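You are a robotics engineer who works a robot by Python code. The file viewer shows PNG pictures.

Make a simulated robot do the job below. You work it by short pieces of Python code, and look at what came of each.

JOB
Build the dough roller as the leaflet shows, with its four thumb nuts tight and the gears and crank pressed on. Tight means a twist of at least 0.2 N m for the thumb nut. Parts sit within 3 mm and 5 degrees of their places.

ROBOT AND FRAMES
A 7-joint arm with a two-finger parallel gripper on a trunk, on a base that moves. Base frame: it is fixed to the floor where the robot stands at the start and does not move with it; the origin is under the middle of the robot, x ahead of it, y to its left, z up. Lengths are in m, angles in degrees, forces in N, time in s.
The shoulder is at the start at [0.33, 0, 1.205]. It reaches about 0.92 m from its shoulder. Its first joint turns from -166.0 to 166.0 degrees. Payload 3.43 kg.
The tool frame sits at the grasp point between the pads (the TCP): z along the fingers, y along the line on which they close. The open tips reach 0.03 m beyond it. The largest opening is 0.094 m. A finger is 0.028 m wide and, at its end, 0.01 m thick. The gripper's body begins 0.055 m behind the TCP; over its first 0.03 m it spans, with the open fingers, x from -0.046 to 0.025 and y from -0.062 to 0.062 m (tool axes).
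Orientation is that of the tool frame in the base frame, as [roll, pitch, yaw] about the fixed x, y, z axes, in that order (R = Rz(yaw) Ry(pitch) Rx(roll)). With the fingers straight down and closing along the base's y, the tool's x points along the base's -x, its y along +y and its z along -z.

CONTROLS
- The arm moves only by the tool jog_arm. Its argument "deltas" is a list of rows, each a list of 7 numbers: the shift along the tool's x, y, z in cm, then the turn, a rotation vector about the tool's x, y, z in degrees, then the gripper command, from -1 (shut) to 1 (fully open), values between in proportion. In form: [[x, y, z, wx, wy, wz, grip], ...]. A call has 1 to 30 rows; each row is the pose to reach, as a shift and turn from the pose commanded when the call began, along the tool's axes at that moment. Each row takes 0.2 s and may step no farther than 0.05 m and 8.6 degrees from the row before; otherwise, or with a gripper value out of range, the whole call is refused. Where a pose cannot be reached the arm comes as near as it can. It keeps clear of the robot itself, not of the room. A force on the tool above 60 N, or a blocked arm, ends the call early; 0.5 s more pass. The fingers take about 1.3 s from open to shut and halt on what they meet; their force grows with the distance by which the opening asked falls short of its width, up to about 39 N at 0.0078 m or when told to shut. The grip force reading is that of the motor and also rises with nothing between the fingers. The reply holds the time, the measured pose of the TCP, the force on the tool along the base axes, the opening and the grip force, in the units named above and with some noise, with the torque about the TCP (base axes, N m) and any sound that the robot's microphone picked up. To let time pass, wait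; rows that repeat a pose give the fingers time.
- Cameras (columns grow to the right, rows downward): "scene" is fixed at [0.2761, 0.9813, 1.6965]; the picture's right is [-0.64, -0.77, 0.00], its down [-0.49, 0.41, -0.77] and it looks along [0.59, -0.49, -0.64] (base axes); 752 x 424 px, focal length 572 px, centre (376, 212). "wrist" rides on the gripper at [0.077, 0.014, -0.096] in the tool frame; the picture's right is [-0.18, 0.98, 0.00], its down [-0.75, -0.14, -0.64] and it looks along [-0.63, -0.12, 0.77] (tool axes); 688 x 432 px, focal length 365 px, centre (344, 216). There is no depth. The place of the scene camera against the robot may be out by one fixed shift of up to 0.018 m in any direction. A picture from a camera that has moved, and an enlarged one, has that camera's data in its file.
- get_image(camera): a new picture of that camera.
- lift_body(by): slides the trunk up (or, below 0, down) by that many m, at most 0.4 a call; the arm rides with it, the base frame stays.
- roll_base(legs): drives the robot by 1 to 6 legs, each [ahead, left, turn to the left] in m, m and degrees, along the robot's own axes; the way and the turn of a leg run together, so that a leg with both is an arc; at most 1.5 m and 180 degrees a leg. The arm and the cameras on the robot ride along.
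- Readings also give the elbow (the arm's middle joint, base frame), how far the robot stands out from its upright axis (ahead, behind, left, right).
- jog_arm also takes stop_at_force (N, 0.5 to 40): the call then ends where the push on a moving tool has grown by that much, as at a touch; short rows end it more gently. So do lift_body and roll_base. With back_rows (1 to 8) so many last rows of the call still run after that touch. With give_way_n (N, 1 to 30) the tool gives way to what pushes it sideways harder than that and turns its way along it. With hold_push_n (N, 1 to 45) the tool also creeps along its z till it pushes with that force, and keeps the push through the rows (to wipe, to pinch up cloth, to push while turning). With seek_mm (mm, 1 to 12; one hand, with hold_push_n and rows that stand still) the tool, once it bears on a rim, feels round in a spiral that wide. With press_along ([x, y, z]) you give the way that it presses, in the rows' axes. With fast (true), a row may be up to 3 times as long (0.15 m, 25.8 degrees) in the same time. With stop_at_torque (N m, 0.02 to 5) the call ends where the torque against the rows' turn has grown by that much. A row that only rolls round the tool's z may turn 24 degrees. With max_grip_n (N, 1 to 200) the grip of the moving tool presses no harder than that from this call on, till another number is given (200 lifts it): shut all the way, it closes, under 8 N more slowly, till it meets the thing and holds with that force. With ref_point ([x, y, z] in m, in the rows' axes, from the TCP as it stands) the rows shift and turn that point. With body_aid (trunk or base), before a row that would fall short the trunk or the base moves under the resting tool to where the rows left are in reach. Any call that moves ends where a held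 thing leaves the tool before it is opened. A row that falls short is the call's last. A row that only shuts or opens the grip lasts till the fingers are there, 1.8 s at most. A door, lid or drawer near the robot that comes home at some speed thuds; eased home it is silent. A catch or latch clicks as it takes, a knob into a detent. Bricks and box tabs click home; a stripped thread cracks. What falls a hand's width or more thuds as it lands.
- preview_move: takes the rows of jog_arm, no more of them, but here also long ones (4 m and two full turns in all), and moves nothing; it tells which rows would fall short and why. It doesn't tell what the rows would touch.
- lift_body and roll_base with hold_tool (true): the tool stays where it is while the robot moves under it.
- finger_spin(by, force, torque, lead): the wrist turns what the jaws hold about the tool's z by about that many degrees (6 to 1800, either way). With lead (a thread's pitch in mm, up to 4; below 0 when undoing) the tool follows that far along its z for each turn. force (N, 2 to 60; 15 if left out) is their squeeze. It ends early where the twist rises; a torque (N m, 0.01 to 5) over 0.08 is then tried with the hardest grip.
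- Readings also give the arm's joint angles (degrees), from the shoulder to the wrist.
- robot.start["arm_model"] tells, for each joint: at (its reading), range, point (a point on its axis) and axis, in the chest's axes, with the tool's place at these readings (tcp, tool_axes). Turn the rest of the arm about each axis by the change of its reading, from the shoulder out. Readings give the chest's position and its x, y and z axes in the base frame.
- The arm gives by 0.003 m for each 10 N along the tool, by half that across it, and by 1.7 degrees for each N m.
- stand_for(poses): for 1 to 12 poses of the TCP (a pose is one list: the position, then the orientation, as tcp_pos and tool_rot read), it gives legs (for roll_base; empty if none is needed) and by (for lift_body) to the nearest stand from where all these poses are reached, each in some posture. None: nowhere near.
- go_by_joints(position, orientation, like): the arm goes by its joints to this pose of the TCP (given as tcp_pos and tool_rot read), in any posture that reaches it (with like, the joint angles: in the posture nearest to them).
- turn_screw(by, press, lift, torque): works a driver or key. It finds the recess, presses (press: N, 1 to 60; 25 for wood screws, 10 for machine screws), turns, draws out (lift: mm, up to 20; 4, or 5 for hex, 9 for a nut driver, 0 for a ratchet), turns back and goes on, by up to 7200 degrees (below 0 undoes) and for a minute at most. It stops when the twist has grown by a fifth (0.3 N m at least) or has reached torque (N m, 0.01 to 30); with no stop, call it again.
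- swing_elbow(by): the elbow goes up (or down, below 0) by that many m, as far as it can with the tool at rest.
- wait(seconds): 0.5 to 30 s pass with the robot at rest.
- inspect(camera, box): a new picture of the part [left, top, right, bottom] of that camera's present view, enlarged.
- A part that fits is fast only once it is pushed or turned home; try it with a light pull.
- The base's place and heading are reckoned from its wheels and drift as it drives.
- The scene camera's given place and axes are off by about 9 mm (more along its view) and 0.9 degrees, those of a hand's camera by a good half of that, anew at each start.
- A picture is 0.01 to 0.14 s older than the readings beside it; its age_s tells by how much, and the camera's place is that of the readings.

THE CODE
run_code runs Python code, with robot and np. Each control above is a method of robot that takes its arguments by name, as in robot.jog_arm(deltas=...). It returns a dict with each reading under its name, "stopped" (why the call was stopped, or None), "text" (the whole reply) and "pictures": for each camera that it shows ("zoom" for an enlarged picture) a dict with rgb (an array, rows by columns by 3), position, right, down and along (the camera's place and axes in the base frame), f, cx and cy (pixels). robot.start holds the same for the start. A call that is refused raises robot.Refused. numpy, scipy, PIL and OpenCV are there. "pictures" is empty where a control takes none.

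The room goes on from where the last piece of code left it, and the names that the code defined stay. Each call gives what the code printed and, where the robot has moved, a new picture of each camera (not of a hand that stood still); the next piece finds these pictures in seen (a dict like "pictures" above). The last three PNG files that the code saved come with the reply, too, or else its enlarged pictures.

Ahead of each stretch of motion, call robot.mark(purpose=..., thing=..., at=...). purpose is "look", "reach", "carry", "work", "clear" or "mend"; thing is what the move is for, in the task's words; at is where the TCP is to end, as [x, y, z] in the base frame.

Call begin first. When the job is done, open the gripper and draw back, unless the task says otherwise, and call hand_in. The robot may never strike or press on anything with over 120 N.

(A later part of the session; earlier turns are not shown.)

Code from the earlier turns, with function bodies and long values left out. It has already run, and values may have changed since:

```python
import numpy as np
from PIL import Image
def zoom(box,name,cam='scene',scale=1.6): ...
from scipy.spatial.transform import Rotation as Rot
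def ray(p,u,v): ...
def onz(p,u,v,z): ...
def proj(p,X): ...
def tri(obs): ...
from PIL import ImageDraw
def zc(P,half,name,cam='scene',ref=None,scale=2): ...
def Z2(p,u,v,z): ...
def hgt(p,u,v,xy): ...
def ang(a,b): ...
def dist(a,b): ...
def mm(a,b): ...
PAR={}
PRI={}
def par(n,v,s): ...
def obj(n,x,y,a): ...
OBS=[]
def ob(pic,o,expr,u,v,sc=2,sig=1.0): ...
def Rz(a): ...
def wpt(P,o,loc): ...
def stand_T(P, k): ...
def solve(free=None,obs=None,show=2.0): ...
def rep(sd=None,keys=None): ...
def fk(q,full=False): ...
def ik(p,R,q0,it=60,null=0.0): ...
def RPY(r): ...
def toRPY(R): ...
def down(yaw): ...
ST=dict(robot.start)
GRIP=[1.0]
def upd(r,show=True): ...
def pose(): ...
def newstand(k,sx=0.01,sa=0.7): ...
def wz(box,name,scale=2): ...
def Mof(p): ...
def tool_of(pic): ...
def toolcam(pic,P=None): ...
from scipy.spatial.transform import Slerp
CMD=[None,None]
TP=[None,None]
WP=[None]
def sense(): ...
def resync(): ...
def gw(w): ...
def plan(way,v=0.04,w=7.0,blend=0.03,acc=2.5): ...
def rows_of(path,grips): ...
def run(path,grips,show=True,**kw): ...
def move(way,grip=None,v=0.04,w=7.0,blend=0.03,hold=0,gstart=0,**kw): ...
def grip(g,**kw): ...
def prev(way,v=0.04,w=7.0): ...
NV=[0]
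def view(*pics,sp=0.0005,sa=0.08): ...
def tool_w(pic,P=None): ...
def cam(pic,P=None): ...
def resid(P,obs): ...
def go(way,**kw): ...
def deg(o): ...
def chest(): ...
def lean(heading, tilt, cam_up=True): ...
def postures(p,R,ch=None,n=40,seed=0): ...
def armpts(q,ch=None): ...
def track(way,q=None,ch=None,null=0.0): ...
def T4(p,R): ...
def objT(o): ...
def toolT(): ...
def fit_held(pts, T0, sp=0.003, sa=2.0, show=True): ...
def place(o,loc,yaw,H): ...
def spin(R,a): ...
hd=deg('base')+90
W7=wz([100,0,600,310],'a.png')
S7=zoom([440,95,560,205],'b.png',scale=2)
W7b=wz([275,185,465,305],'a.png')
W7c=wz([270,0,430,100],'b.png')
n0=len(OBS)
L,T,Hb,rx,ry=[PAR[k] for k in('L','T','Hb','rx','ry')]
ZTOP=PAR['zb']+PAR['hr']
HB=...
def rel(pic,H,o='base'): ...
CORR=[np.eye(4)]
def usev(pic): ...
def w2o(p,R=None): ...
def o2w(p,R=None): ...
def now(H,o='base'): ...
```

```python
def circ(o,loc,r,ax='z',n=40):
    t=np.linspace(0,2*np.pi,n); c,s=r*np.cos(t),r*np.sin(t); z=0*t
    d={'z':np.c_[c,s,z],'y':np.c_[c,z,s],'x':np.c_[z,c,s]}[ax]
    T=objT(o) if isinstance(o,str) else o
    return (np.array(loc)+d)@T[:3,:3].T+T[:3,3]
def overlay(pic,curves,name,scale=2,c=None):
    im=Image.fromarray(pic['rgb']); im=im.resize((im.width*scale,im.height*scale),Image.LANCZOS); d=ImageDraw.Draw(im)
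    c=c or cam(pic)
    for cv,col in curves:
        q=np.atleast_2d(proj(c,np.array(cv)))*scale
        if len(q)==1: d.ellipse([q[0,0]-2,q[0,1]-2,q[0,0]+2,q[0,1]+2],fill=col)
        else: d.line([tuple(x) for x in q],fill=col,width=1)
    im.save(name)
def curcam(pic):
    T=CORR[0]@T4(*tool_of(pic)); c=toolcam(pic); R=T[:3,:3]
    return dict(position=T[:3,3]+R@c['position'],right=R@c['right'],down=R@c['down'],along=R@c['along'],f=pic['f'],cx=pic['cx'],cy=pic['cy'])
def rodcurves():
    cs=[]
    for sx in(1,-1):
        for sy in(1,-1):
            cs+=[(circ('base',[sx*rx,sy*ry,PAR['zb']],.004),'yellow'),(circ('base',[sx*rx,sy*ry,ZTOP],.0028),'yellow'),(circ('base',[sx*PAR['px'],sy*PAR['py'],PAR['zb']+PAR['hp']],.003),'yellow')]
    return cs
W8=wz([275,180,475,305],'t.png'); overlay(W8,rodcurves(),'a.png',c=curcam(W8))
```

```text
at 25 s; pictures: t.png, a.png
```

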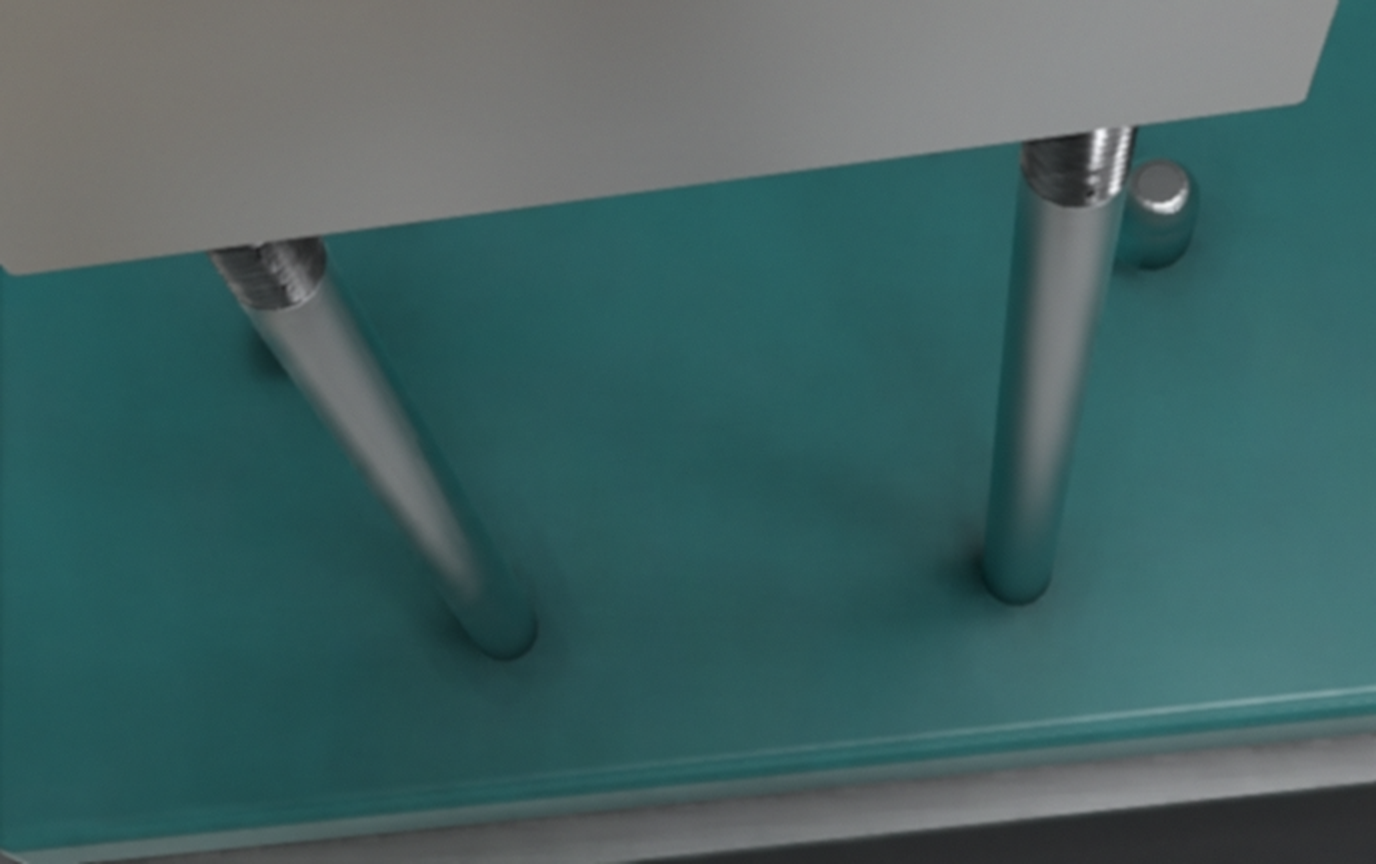

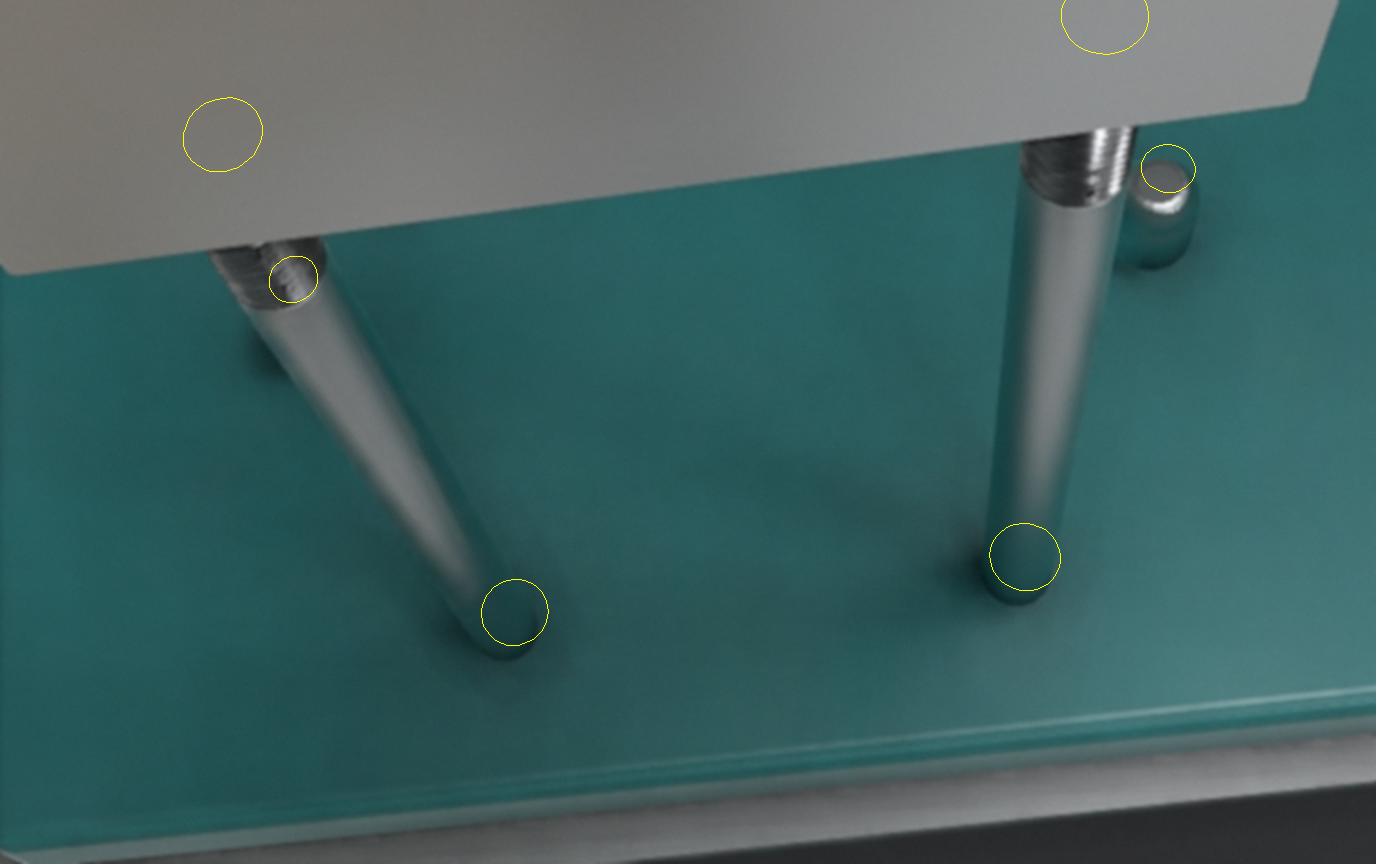

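```python
for k in range(1,NV[0]+1):
    for n in 'xyz': PRI['v%d_t%s'%(k,n)]=(0,0.001); PRI['v%d_r%s'%(k,n)]=(0,np.radians(0.1))
def view(*pics,sp=0.001,sa=0.1):
    NV[0]+=1;k=NV[0]
    for n in 'xyz': par('v%d_t%s'%(k,n),0,sp);par('v%d_r%s'%(k,n),0,np.radians(sa))
    w=[p for p in pics if p.get('cam')=='wrist'][0]
    for p in pics: p['view']=k;p['tool']=tool_of(w);p['stand']=w['stand']
    return k
par('ht',0.021,0.004)
view(W8)
for e,q in [('rx,ry,zb',(505,626)),('-rx,ry,zb',(1016,570)),('-px,py,zb+hp',(1162,182))]: ob(W8,'base',e,*q)
ob(W8,'base','rx,ry,zb+hr-ht',274,259,sig=1.5);ob(W8,'base','-rx,ry,zb+hr-ht',1074,155,sig=1.5)
ob(W7b,'base','rx,ry,zb+hr-ht',352,327,sig=1.5);ob(W7b,'base','-rx,ry,zb+hr-ht',1091,229,sig=1.5)
sd=solve(); rep(keys=['ZT','w_','base','L','T','H','rx','ry','zb','h','v%d'%NV[0]])
L,T,Hb,rx,ry=[PAR[k] for k in('L','T','Hb','rx','ry')]; ZTOP=PAR['zb']+PAR['hr']
HB=fit_held([(W7,[L/2,T/2,Hb],313,411),(W7,[-L/2,T/2,Hb],1087,287),(W7b,[L/2,T/2,0],20,251),(W7b,[-L/2,T/2,0],1370,68),(W7,[rx,0,Hb],414,327),(W7,[-rx,0,Hb],953,236),(W7,[L/2,-T/2,Hb],322,285),(W7,[-L/2,-T/2,Hb],1047,156),(W8,[L/2,T/2,0],10,277),(W8,[-L/2,T/2,0],1305,101)],HB)
rel(W7,HB);rel(W8,HB);print(ry,ZTOP)
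```

```text
rms 0.48 [('A2', '-L/2,-Hb/2,T', array([-3. , -0.6]))]
{'w_rx': np.float64(-0.02), 'w_tx': -3.4, 'w_ry': np.float64(-0.01), 'w_ty': 4.5, 'w_rz': np.float64(-0.44), 'w_tz': 18.7, 'ZT': 861.7, 'zb': 18.8, 'rx': 29.9, 'ry': 79.9, 'hr': 136.7, 'hp': 14.6, 'L': 82.9, 'T': 17.6, 'Hb': 59.3, 'Hs': 33.0, 'Hc': 19.2, 'Lt': 176.9, 'Tt': 7.5, 'Hn': 17.0, 'Hg': 12.0, 'base_x': 946.5, 'base_y': 18.7, 'base_a': np.float64(7.03), 'ht': 19.6, 'v7_tx': -0.2, 'v7_rx': -0.4, 'v7_ty': -0.4, 'v7_ry': 0.2, 'v7_tz': -0.2, 'v7_rz': 0.1}
held: shift mm [ 0.1 -0.   0.1] deg [ 0.11  0.05 -0.01] res [-0.6 -0.   0.  -1.  -0.7  0.1 -0.7  0.2 -0.2  1.   0.6  0.5 -0.4 -0.5  0.7 -0.7  2.  -0.3 -0.5  0.4]
part in base [ -1.2  82.  185.6] [ 0.38 -0.82  0.41]
part in base [  0.4  80.4 160.8] [-0.16 -0.11  0.45]
0.07985002922153212 0.15551309487557927
at 25 s; pictures: none, as the robot has not moved
```

```python
BEL=[np.eye(4)]   # believed tool pose in the world frame, carried by commanded moves
def fix(pic): BEL[0]=T4(*tool_w(pic)); usev(pic)
def meas():
    p,R=pose(); return CORR[0]@T4((p+TP[0])/2,Rot.from_matrix([R,TP[1]]).mean().as_matrix())
def toolT(): return BEL[0].copy()
def go(way,**kw):
    CMD[0],CMD[1]=w2o(BEL[0][:3,3],BEL[0][:3,:3])
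    r=move([w2o(p,R) for p,R in way],**kw)
    if r.get('stopped') or any(k in kw for k in('hold_push_n','give_way_n','seek_mm')): BEL[0]=meas()
    else: BEL[0]=T4(*way[-1])
    return r
def here(): return BEL[0][:3,3].copy(),BEL[0][:3,:3].copy()
def grip(g,**kw):
    CMD[0],CMD[1]=w2o(*here()); return run([(CMD[0],CMD[1])],[g],**kw)
def prev(way,v=0.04,w=7.0):
    CMD[0],CMD[1]=w2o(*here()); way=[w2o(p,R) for p,R in way]
    path=plan(way,v,w); q=track(way)
    if len(path)>30: path=[path[int(i)] for i in np.linspace(0,len(path)-1,30)]
    print(robot.preview_move(deltas=rows_of(path,[GRIP[0]]*len(path)))['text']); return q
fix(W8)
r=go([place('base',[0,ry,ZTOP+0.001],0,HB),place('base',[0,ry,0.075],0,HB)],v=0.005,blend=0,stop_at_force=7); now(HB)
S8=zoom([380,120,540,260],'b.png',scale=2)
```

```text
STOPPED: stopped in row 8: the force on the tool changed by as much as was asked; the commanded pose now lies on the row's line, as far along as the tool got
t 27.6 p [0.9337, 0.1241, 1.0494] rot [179.9, -62.3, -82.9] F [0.1, 0.1, -2.1] T [0.04, -0.03, -0.01] w 0.0835 gf 38.5 q [-99.1, 68.3, 103.7, 87.5, -131.6, -83.0, -78.3] elb [0.5838, 0.2637, 1.1779]
["joints allow a turn about the tool's z of: [260.0, -110.0]", "stopped in row 8: the force on the tool changed by as much as was asked; the commanded pose now lies on the row's line, as far along as the tool got"]
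  cam-tool [0.933  0.1238 1.05  ] [179.77 -62.2  -82.67] err mm [0. 0. 0.] deg [0. 0. 0.]
part in base [ -0.5  78.1 135.2] [-0.02 -0.02 -0.09]
at 28 s; pictures: scene, wrist, b.png
```

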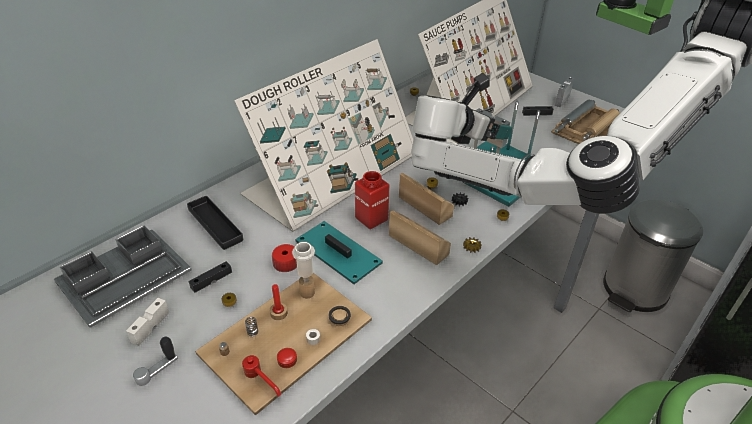

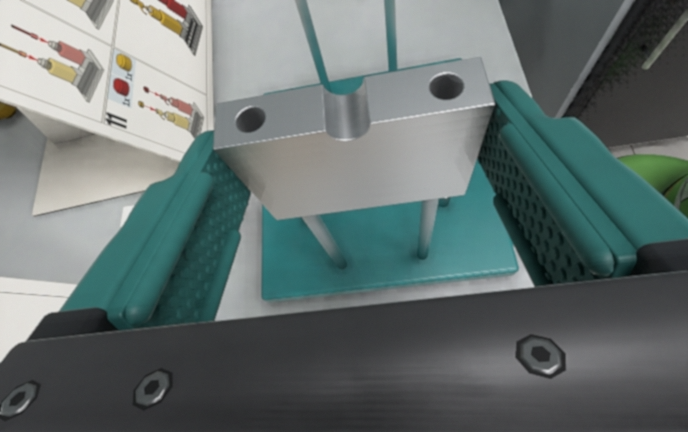

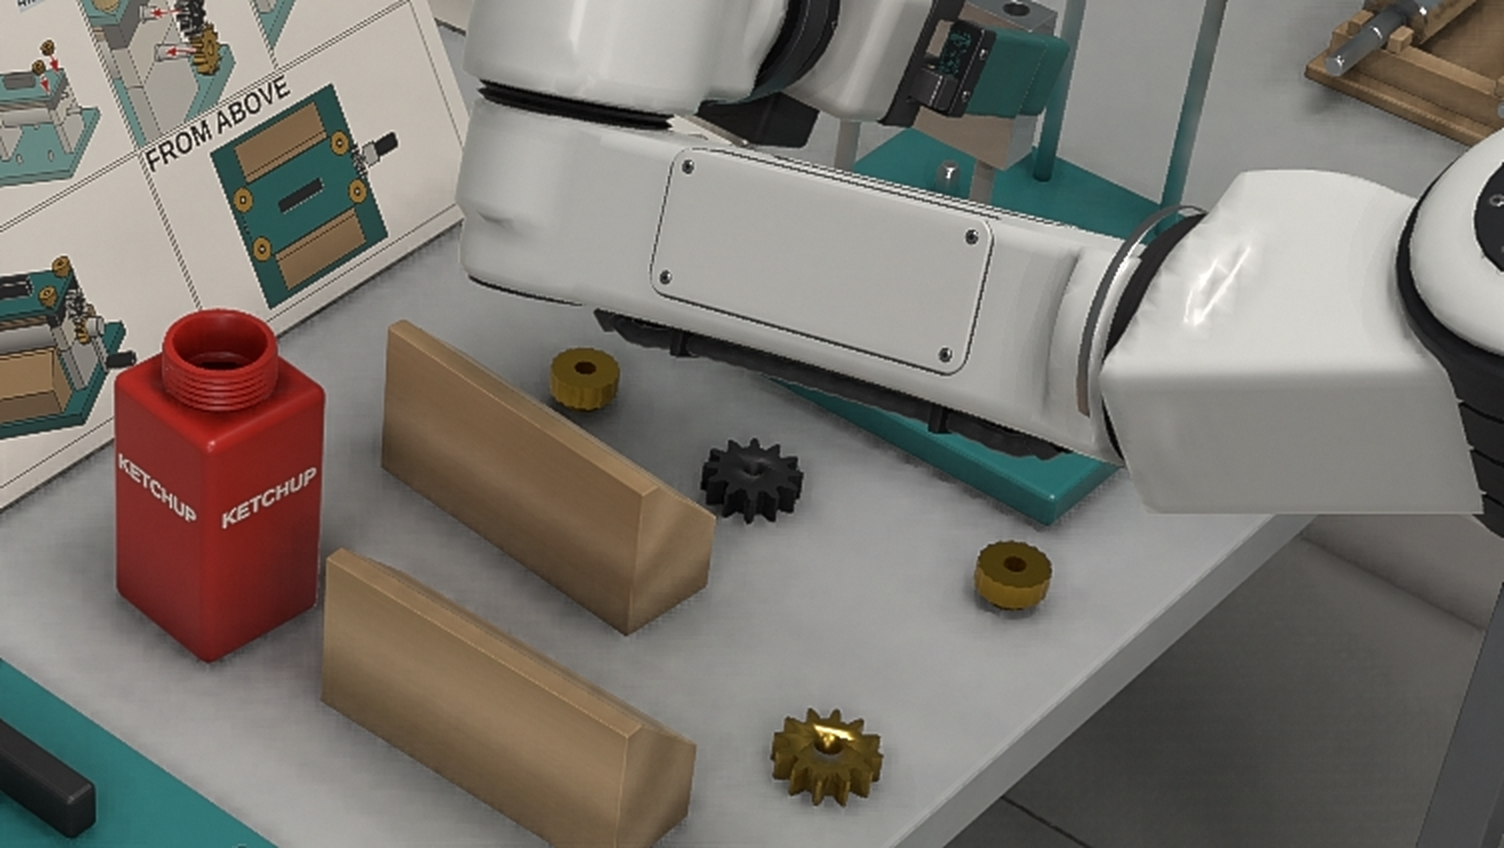

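```python
def go(way,**kw):
    CMD[0],CMD[1]=w2o(BEL[0][:3,3],BEL[0][:3,:3]); p0,R0=here()
    r=move([w2o(p,R) for p,R in way],**kw)
    if any(k in kw for k in('hold_push_n','give_way_n','seek_mm')): BEL[0]=meas()
    elif r.get('stopped'):
        m=meas();best=None;pts=[(p0,R0)]+list(way)
        for (a,Ra),(b,Rb) in zip(pts[:-1],pts[1:]):
            d=np.array(b)-a;t=np.clip((m[:3,3]-a)@d/max(d@d,1e-12),0,1);x=a+t*d;e=np.linalg.norm(x-m[:3,3])
            if best is None or e<best[0]: best=(e,T4(x,Slerp([0,1],Rot.from_matrix([Ra,Rb]))(t).as_matrix()))
        BEL[0]=best[1] if best[0]<0.004 and 'force on the tool changed' in r['stopped'] else m
    else: BEL[0]=T4(*way[-1])
    return r
W9=wz([250,170,530,320],'t.png'); overlay(W9,rodcurves(),'a.png',c=curcam(W9))
BEL[0]=T4(*place('base',[0,ry,0.1355],0,HB))
r=go([place('base',[0,ry,0.075],0,HB)],v=0.005,blend=0,stop_at_force=14); now(HB)
S8=zoom([380,120,540,260],'b.png',scale=2)
```

```text
t 30.9 p [0.9338, 0.1232, 0.9902] rot [-180.0, -62.6, -83.0] F [0.7, -0.7, -2.8] T [0.06, 0.0, 0.02] w 0.0835 gf 38.7 q [-97.9, 64.2, 107.2, 80.9, -129.1, -82.4, -72.0] elb [0.5883, 0.252, 1.1552]
["joints allow a turn about the tool's z of: [250.0, -120.0]"]
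  cam-tool [0.9356 0.1254 0.9901] [179.99 -62.33 -82.9 ] err mm [ 1.9 -0.4  0.6] deg [-0.09 -0.1  -0.07]
part in base [ 0.  79.9 75. ] [-0.  0.  0.]
at 31 s; pictures: scene, wrist, t.png, a.png, b.png
```

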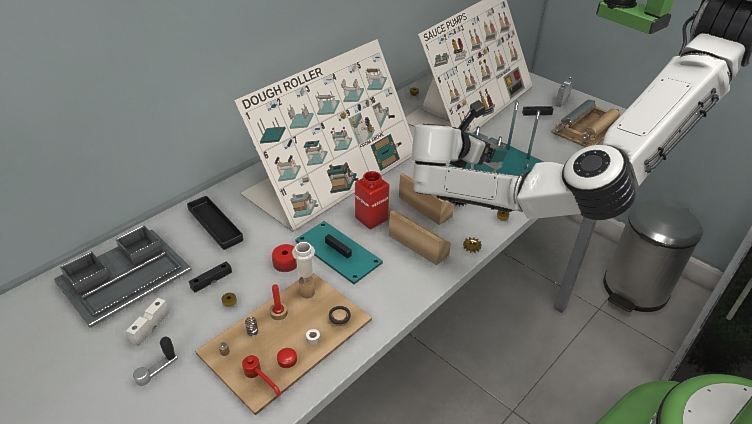

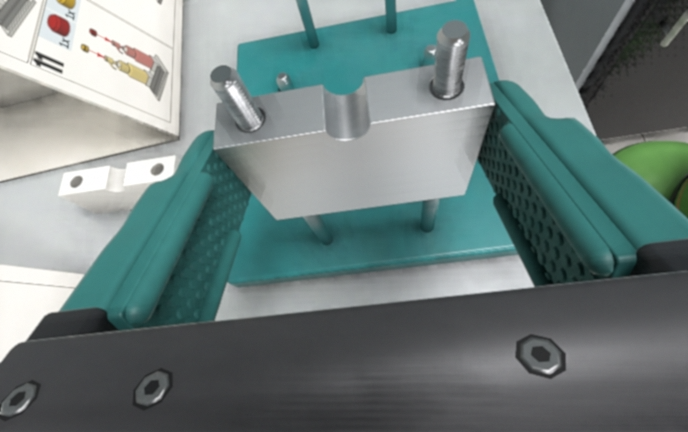

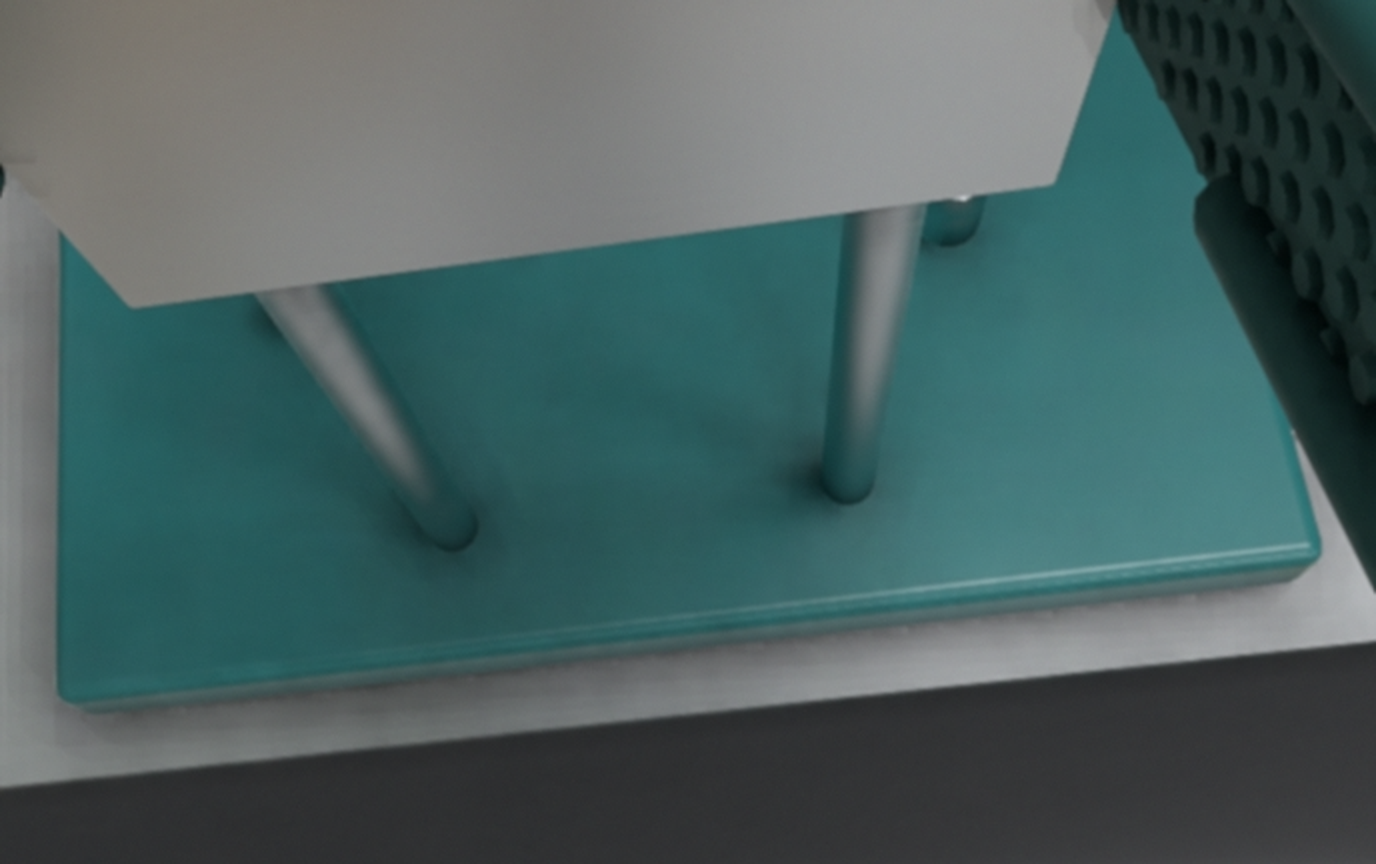

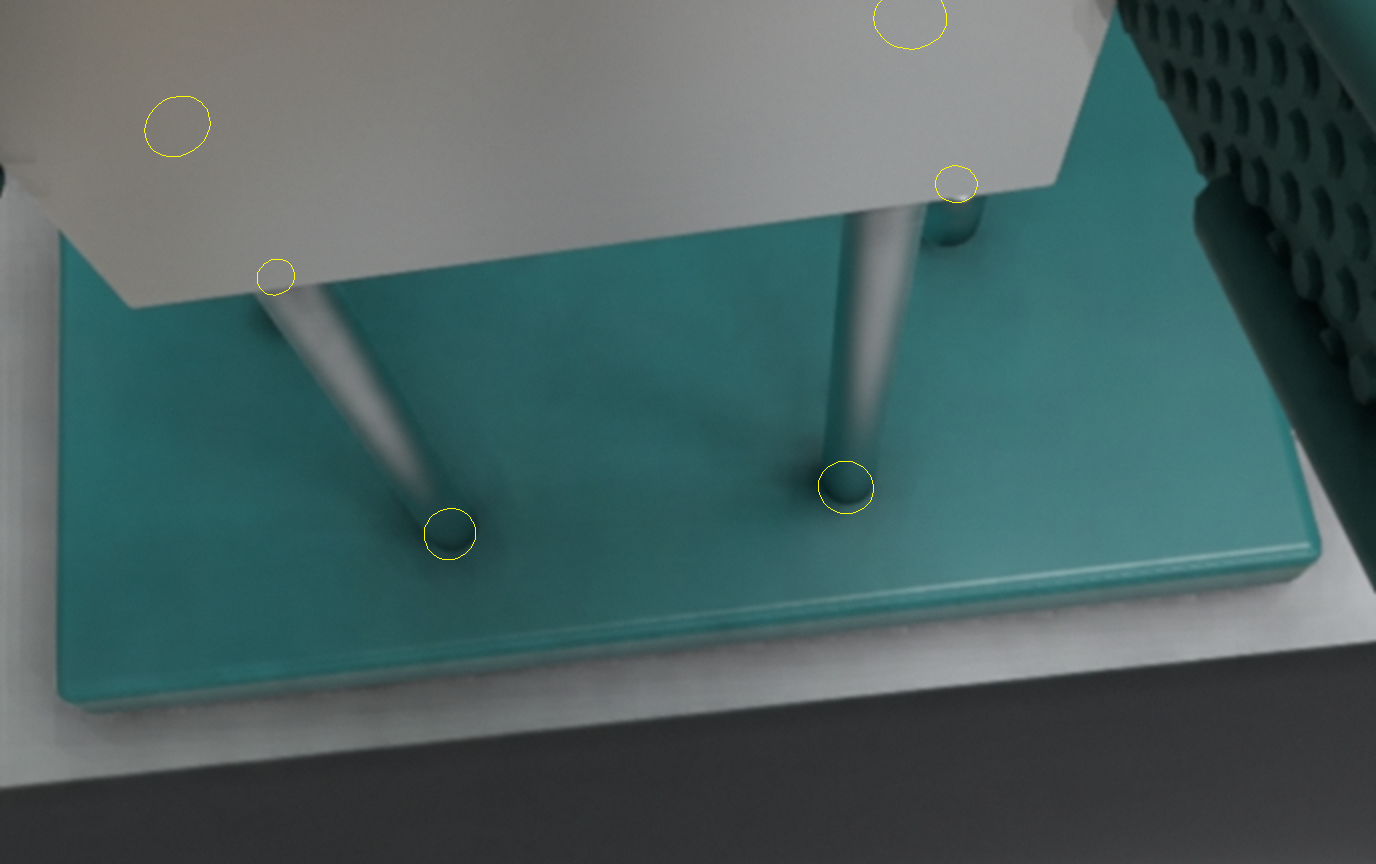

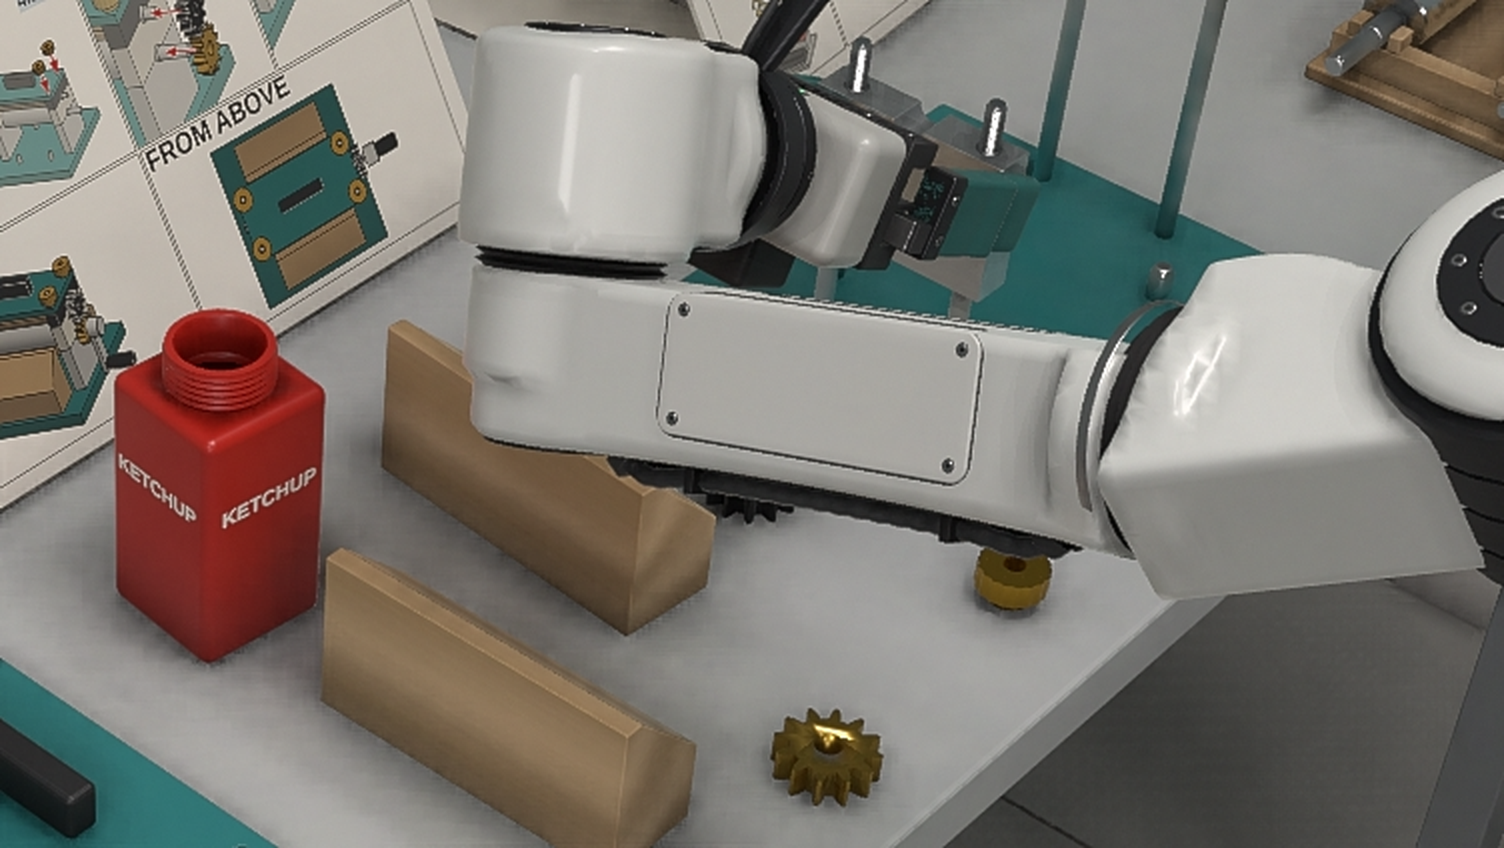

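```python
W10=wz([40,10,480,285],'a.png')
Tt_=toolT()
for yt in (-0.02,0,0.02):
    for q in ((775,288),(795,255),(692,275)):
        o,d=ray(cam(S8),q[0]/2,q[1]/2); Ti=np.linalg.inv(Tt_); o2=Ti[:3,:3]@o+Ti[:3,3]; d2=Ti[:3,:3]@d
        X=o2+d2*(yt-o2[1])/d2[1]; print(yt,q,X.round(3),(Tt_[:3,:3]@X+Tt_[:3,3]).round(3))
print(armpts(np.array(ST['joint angles'])))
```

```text
-0.02 (775, 288) [-0.059 -0.02   0.003] [0.95  0.152 0.936]
-0.02 (795, 255) [-0.045 -0.02   0.008] [0.951 0.142 0.946]
-0.02 (692, 275) [-0.054 -0.02  -0.063] [0.943 0.208 0.971]
0 (775, 288) [-0.05   0.    -0.038] [0.926 0.181 0.963]
0 (795, 255) [-0.037  0.    -0.033] [0.928 0.171 0.972]
0 (692, 275) [-0.046  0.    -0.102] [0.92  0.236 0.996]
0.02 (775, 288) [-0.041  0.02  -0.078] [0.903 0.21  0.989]
0.02 (795, 255) [-0.029  0.02  -0.073] [0.904 0.201 0.998]
0.02 (692, 275) [-0.037  0.02  -0.14 ] [0.896 0.263 1.022]
{'sh': array([ 0.6007, -0.0785,  1.3259]), 'el': array([0.5909, 0.2525, 1.1545]), 'f0': array([0.6787, 0.3008, 1.1051]), 'f6': array([0.8873, 0.3333, 1.0309]), 'wr': array([0.9106, 0.3075, 1.0854]), 'tcp': array([0.934 , 0.1273, 0.9904])}
at 31 s; pictures: a.png
```

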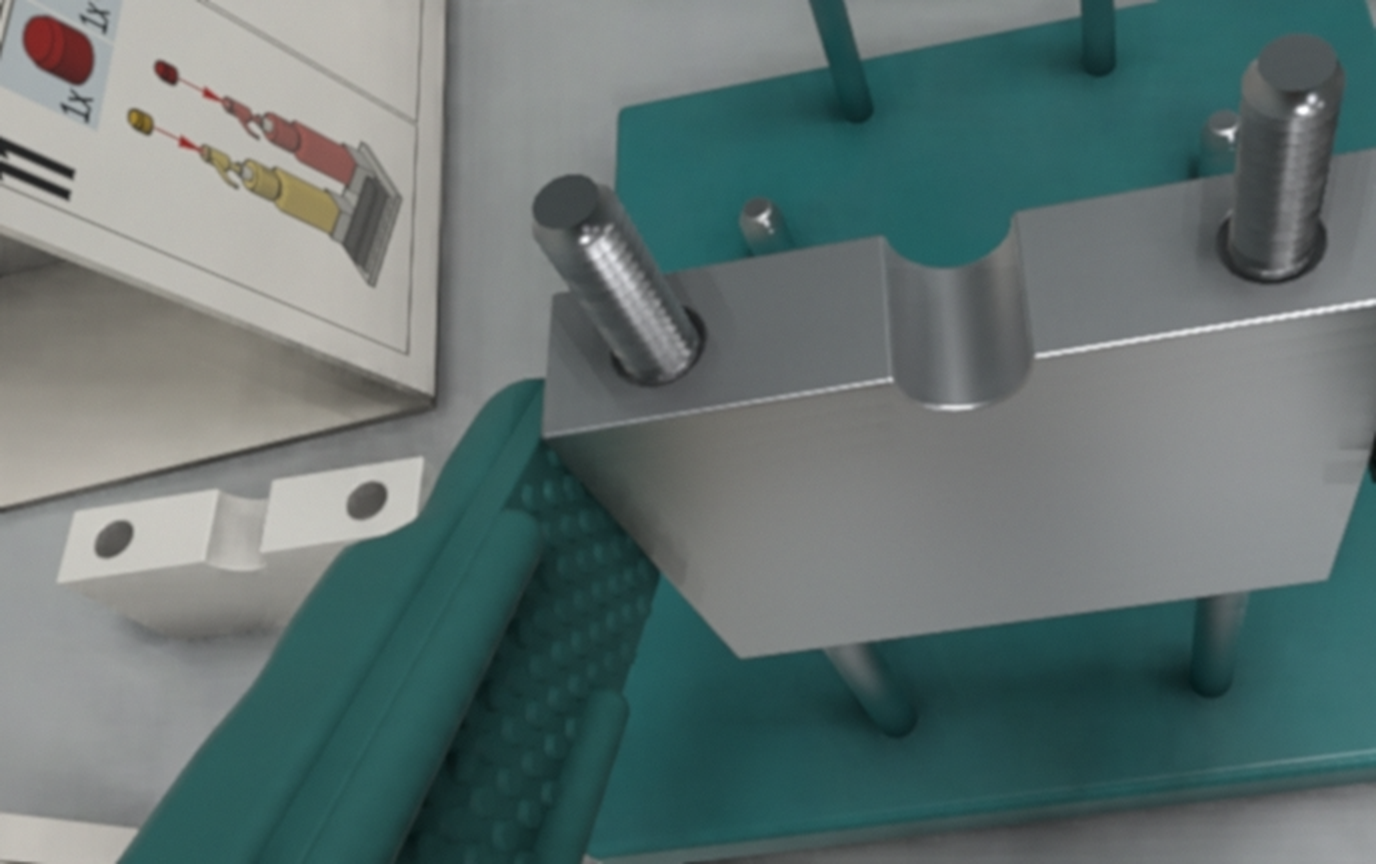

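```python
view(W10)
for e,q in [('rx,ry,zb+hr',(566,201)),('-rx,ry,zb+hr',(1298,62)),('rx,-ry,zb',(853,105)),('-rx,-ry,zb',(1099,59)),('rx,ry,zb',(894,713)),('-rx,ry,zb',(1211,675))]: ob(W10,'base',e,*q)
for e,q in [('rx,0,Hs',(113,538)),('-rx,0,Hs',(366,499)),('L/2,T/2,Hs',(58,582)),('L/2,-T/2,Hs',(75,512)),('-L/2,-T/2,Hs',(423,457))]: ob(W10,'sp1',e,*q)
r=go([place('base',[0,ry,0.038],0,HB)],v=0.005,blend=0,stop_at_force=10); now(HB)
if not r['stopped']:
    robot.mark(purpose='clear',thing='first bearing block',at=list(here()[0]-0.05*here()[1][:,2]))
    r=grip(1.0)
    p,R=here()
    r=go([(p-0.05*R[:,2]+[0,0,0.01],R)],v=0.012)
sd=solve(); rep(keys=['ZT','w_','base','sp1','L','T','H','rx','ry','zb','h','v%d'%NV[0]]); rel(W10,HB)
```

```text
t 33.4 p [0.9341, 0.1243, 0.9536] rot [179.8, -62.4, -82.9] F [-0.9, 0.7, -2.2] T [0.09, -0.01, 0.0] w 0.0835 gf 38.4 q [-96.7, 61.1, 108.3, 75.9, -127.3, -82.8, -68.3] elb [0.5996, 0.2428, 1.1346]
["joints allow a turn about the tool's z of: [250.0, -120.0]"]
  cam-tool [0.9351 0.1244 0.954 ] [179.71 -62.32 -82.7 ] err mm [ 1.4 -1.4  1.5] deg [-0.09  0.03 -0.12]
part in base [ 0.  79.9 38. ] [-0.  0.  0.]
t 34.8 p [0.9339, 0.1239, 0.9541] rot [179.8, -62.4, -82.9] F [0.5, 0.1, 0.9] T [0.01, -0.01, -0.02] w 0.0944 gf 0.1 q [-96.8, 61.1, 108.3, 76.1, -127.2, -82.7, -68.4] elb [0.5996, 0.2428, 1.1346]
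['mean force: [-0.17, -0.09, -0.92]', "joints allow a turn about the tool's z of: [250.0, -120.0]"]
  cam-tool [0.9343 0.125  0.9538] [179.75 -62.22 -82.81] err mm [ 0.7 -0.8  1.3] deg [ 0.01  0.03 -0.2 ]
t 36.6 p [0.9289, 0.1663, 0.986] rot [179.8, -62.4, -82.9] F [1.2, -0.4, 0.6] T [-0.02, -0.01, -0.01] w 0.0944 gf 0.0 q [-96.6, 65.3, 106.2, 72.8, -130.7, -87.9, -66.9] elb [0.5994, 0.2554, 1.1625]
["joints allow a turn about the tool's z of: [250.0, -120.0]"]
  cam-tool [0.93   0.1693 0.9857] [179.68 -62.25 -82.67] err mm [ 1.9 -0.4 -0.1] deg [-0.03  0.05 -0.11]
rms 0.51 [('A2', '-L/2,-Hb/2,T', array([-3. , -0.6]))]
{'w_rx': np.float64(-0.03), 'w_tx': -3.6, 'w_ry': np.float64(0.05), 'w_ty': 4.5, 'w_rz': np.float64(-0.43), 'w_tz': 18.8, 'ZT': 861.8, 'zb': 18.2, 'rx': 29.9, 'ry': 79.8, 'hr': 136.6, 'hp': 14.4, 'L': 82.9, 'T': 17.5, 'Hb': 59.3, 'Hs': 33.0, 'Hc': 19.2, 'Lt': 176.8, 'Tt': 7.4, 'Hn': 17.0, 'Hg': 12.0, 'base_x': 947.2, 'base_y': 18.4, 'base_a': np.float64(7.04), 'sp1_x': 1111.4, 'sp1_y': 59.8, 'sp1_a': np.float64(6.58), 'ht': 19.5, 'v8_tx': -1.4, 'v8_rx': 1.8, 'v8_ty': -0.0, 'v8_ry': 0.6, 'v8_tz': 0.4, 'v8_rz': -2.0}
part in base [ 0.1 80.2 76.1] [ 0.03 -0.08 -0.2 ]
at 37 s; pictures: scene, wrist
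```

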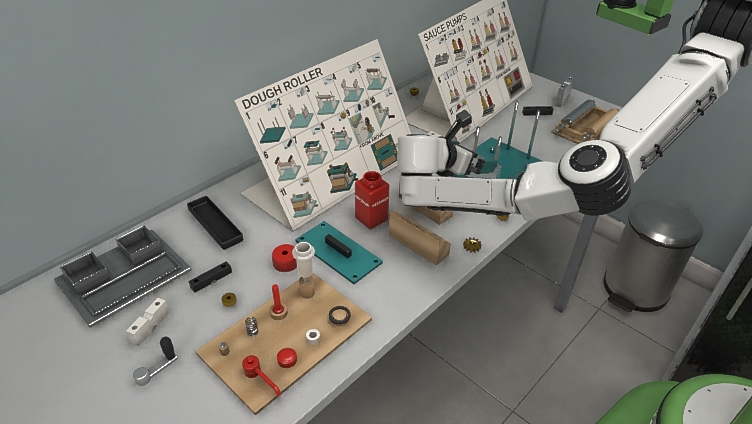

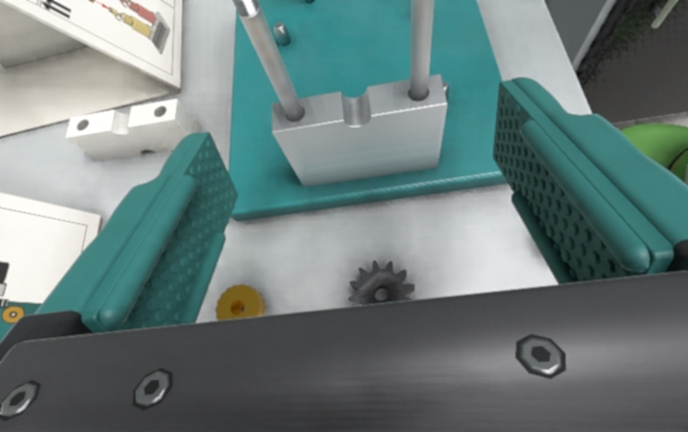

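```python
def boxc(T,l,w,h,z0=0):
    c=np.array([[l/2,w/2],[l/2,-w/2],[-l/2,-w/2],[-l/2,w/2],[l/2,w/2]]); out=[]
    for z in(z0,z0+h): out.append((np.c_[c,np.full(5,z)]@T[:3,:3].T+T[:3,3],'yellow'))
    return out
W11=wz([190,50,510,330],'t.png'); overlay(W11,boxc(objT('base')@T4([0,ry,PAR['zb']],np.eye(3)),L,T,Hb),'a.png',c=curcam(W11))
B0=wpt(PAR,'B',[0,0,Hb]); RB=down(180+deg('B'))
p,R=here()
way=[(p+[0,0.01,0.09],lean(hd,45)),(np.array([0.95,0.05,1.13]),spin(lean(hd,15),25)),(np.array([1.0,-0.15,1.12]),down(190)),(np.array([1.05,-0.33,1.08]),down(125)),(B0+[0,0.0,0.085],RB)]
prev(way)
```

```text
[ -2.  86. 103.  69. -90. -76.   5.] {'sh': array([ 0.6 , -0.08,  1.33]), 'el': array([ 0.97, -0.1 ,  1.29]), 'f0': array([ 1.05, -0.18,  1.26]), 'f6': array([ 1.13, -0.38,  1.21]), 'wr': array([ 1.07, -0.41,  1.21]), 'tcp': array([ 1.07, -0.41,  1.01])}
every row is in reach
at 37 s; pictures: scene, wrist, t.png, a.png
```

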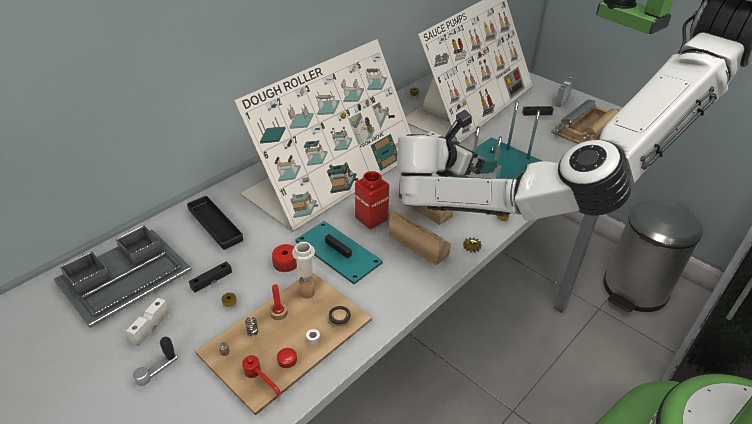

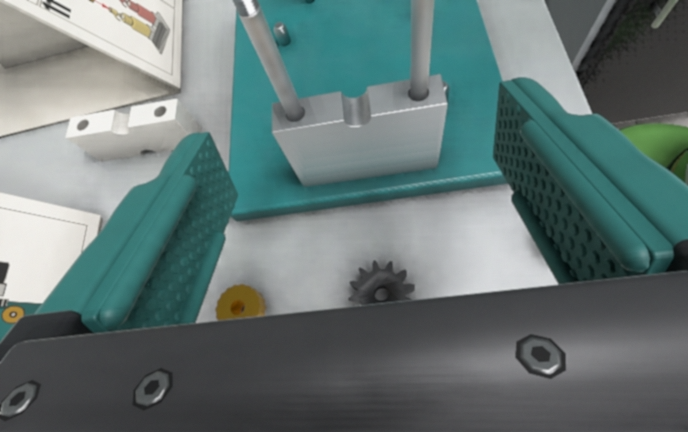

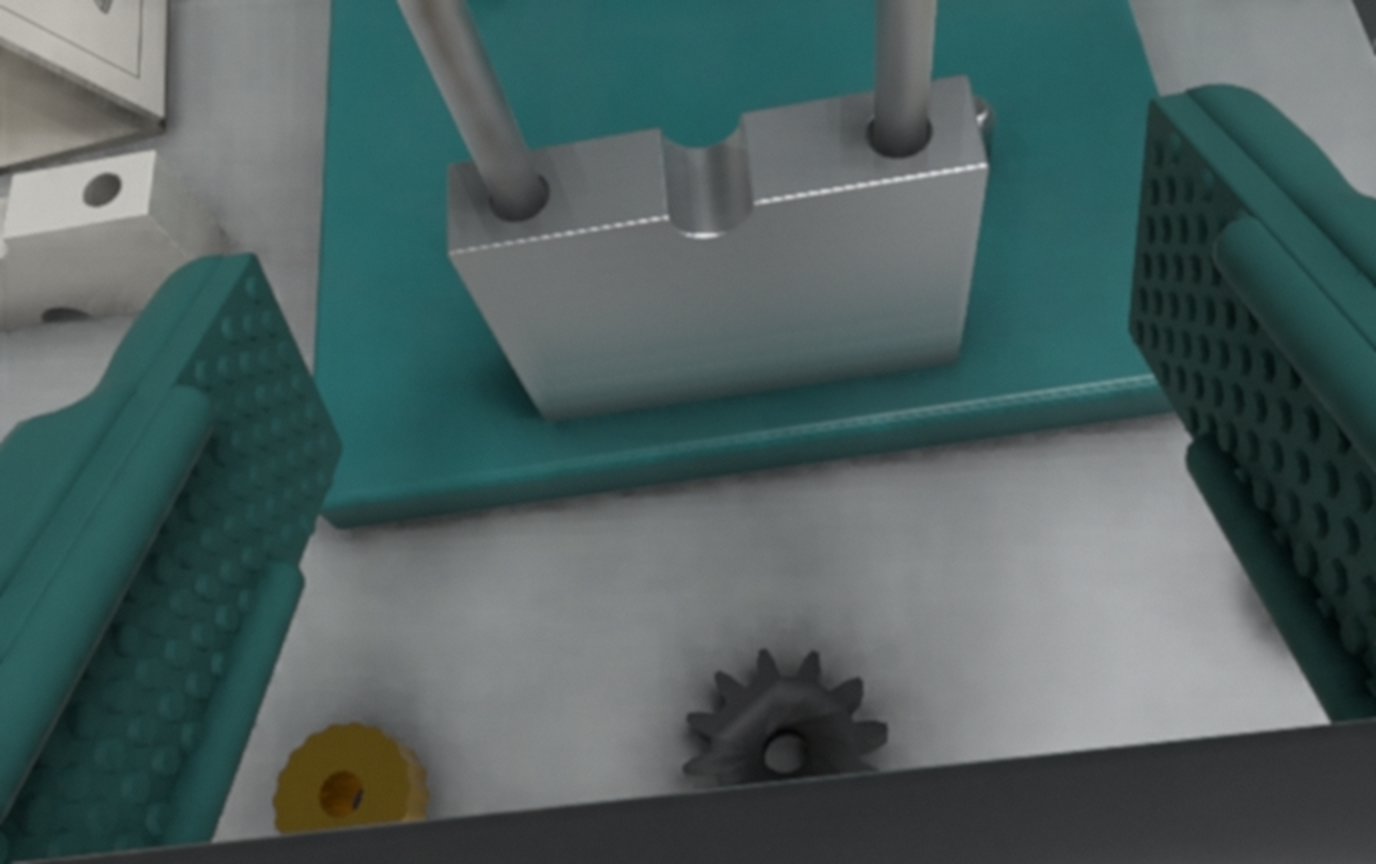

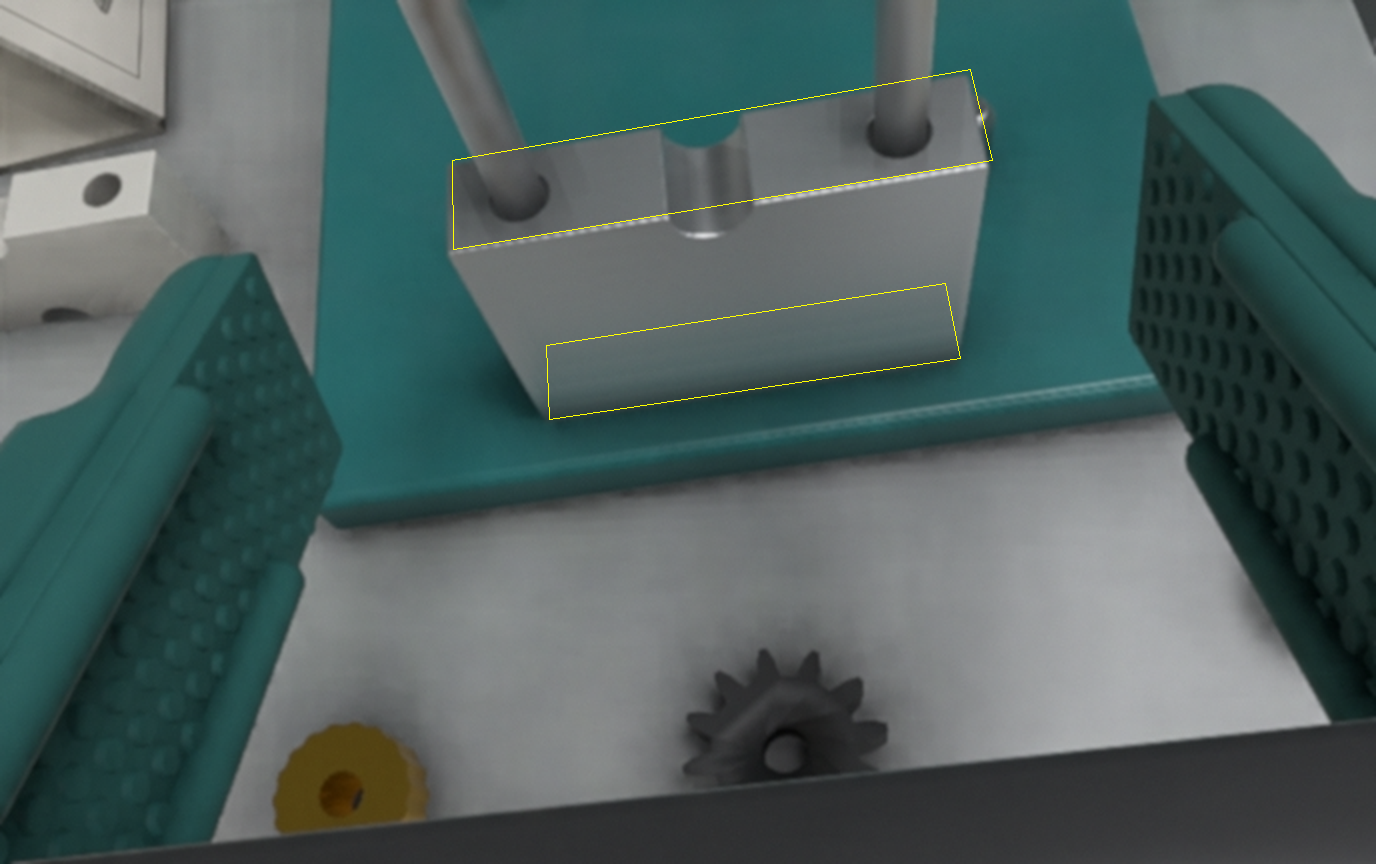

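```python
robot.mark(purpose='reach',thing='second bearing block',at=list(B0+[0,0,0.016]))
r=go(way,v=0.04,w=7.5,hold=1)
W12=wz([200,0,540,215],'a.png'); W12f=WP[0]
```

```text
t 43.5 p [1.0694, -0.408, 1.0074] rot [180.0, 0.1, 107.5] F [0.6, -1.0, 0.3] T [-0.01, -0.01, 0.01] w 0.0944 gf 0.2 q [-3.4, 78.7, 91.6, 69.2, -79.9, -84.6, 5.8] elb [0.9664, -0.0981, 1.2484]
["joints allow a turn about the tool's z of: [160.0, -180.0]"]
t 43.9 p [1.0697, -0.4089, 1.0081] rot [180.0, 0.0, 107.4] F [0.1, 0.0, -0.6] T [0.01, 0.01, 0.0] w 0.0944 gf 0.0 q [-3.3, 78.8, 91.6, 69.2, -80.0, -84.7, 5.9] elb [0.9652, -0.0962, 1.2517]
['mean force: [0.43, -0.21, 0.12]', "joints allow a turn about the tool's z of: [160.0, -180.0]"]
  cam-tool [ 1.0695 -0.4094  1.008 ] [-179.9    -0.08  107.46] err mm [-2.1 -3.3  2. ] deg [ 0.02  0.13 -0.2 ]
at 44 s; pictures: scene, wrist, a.png
```

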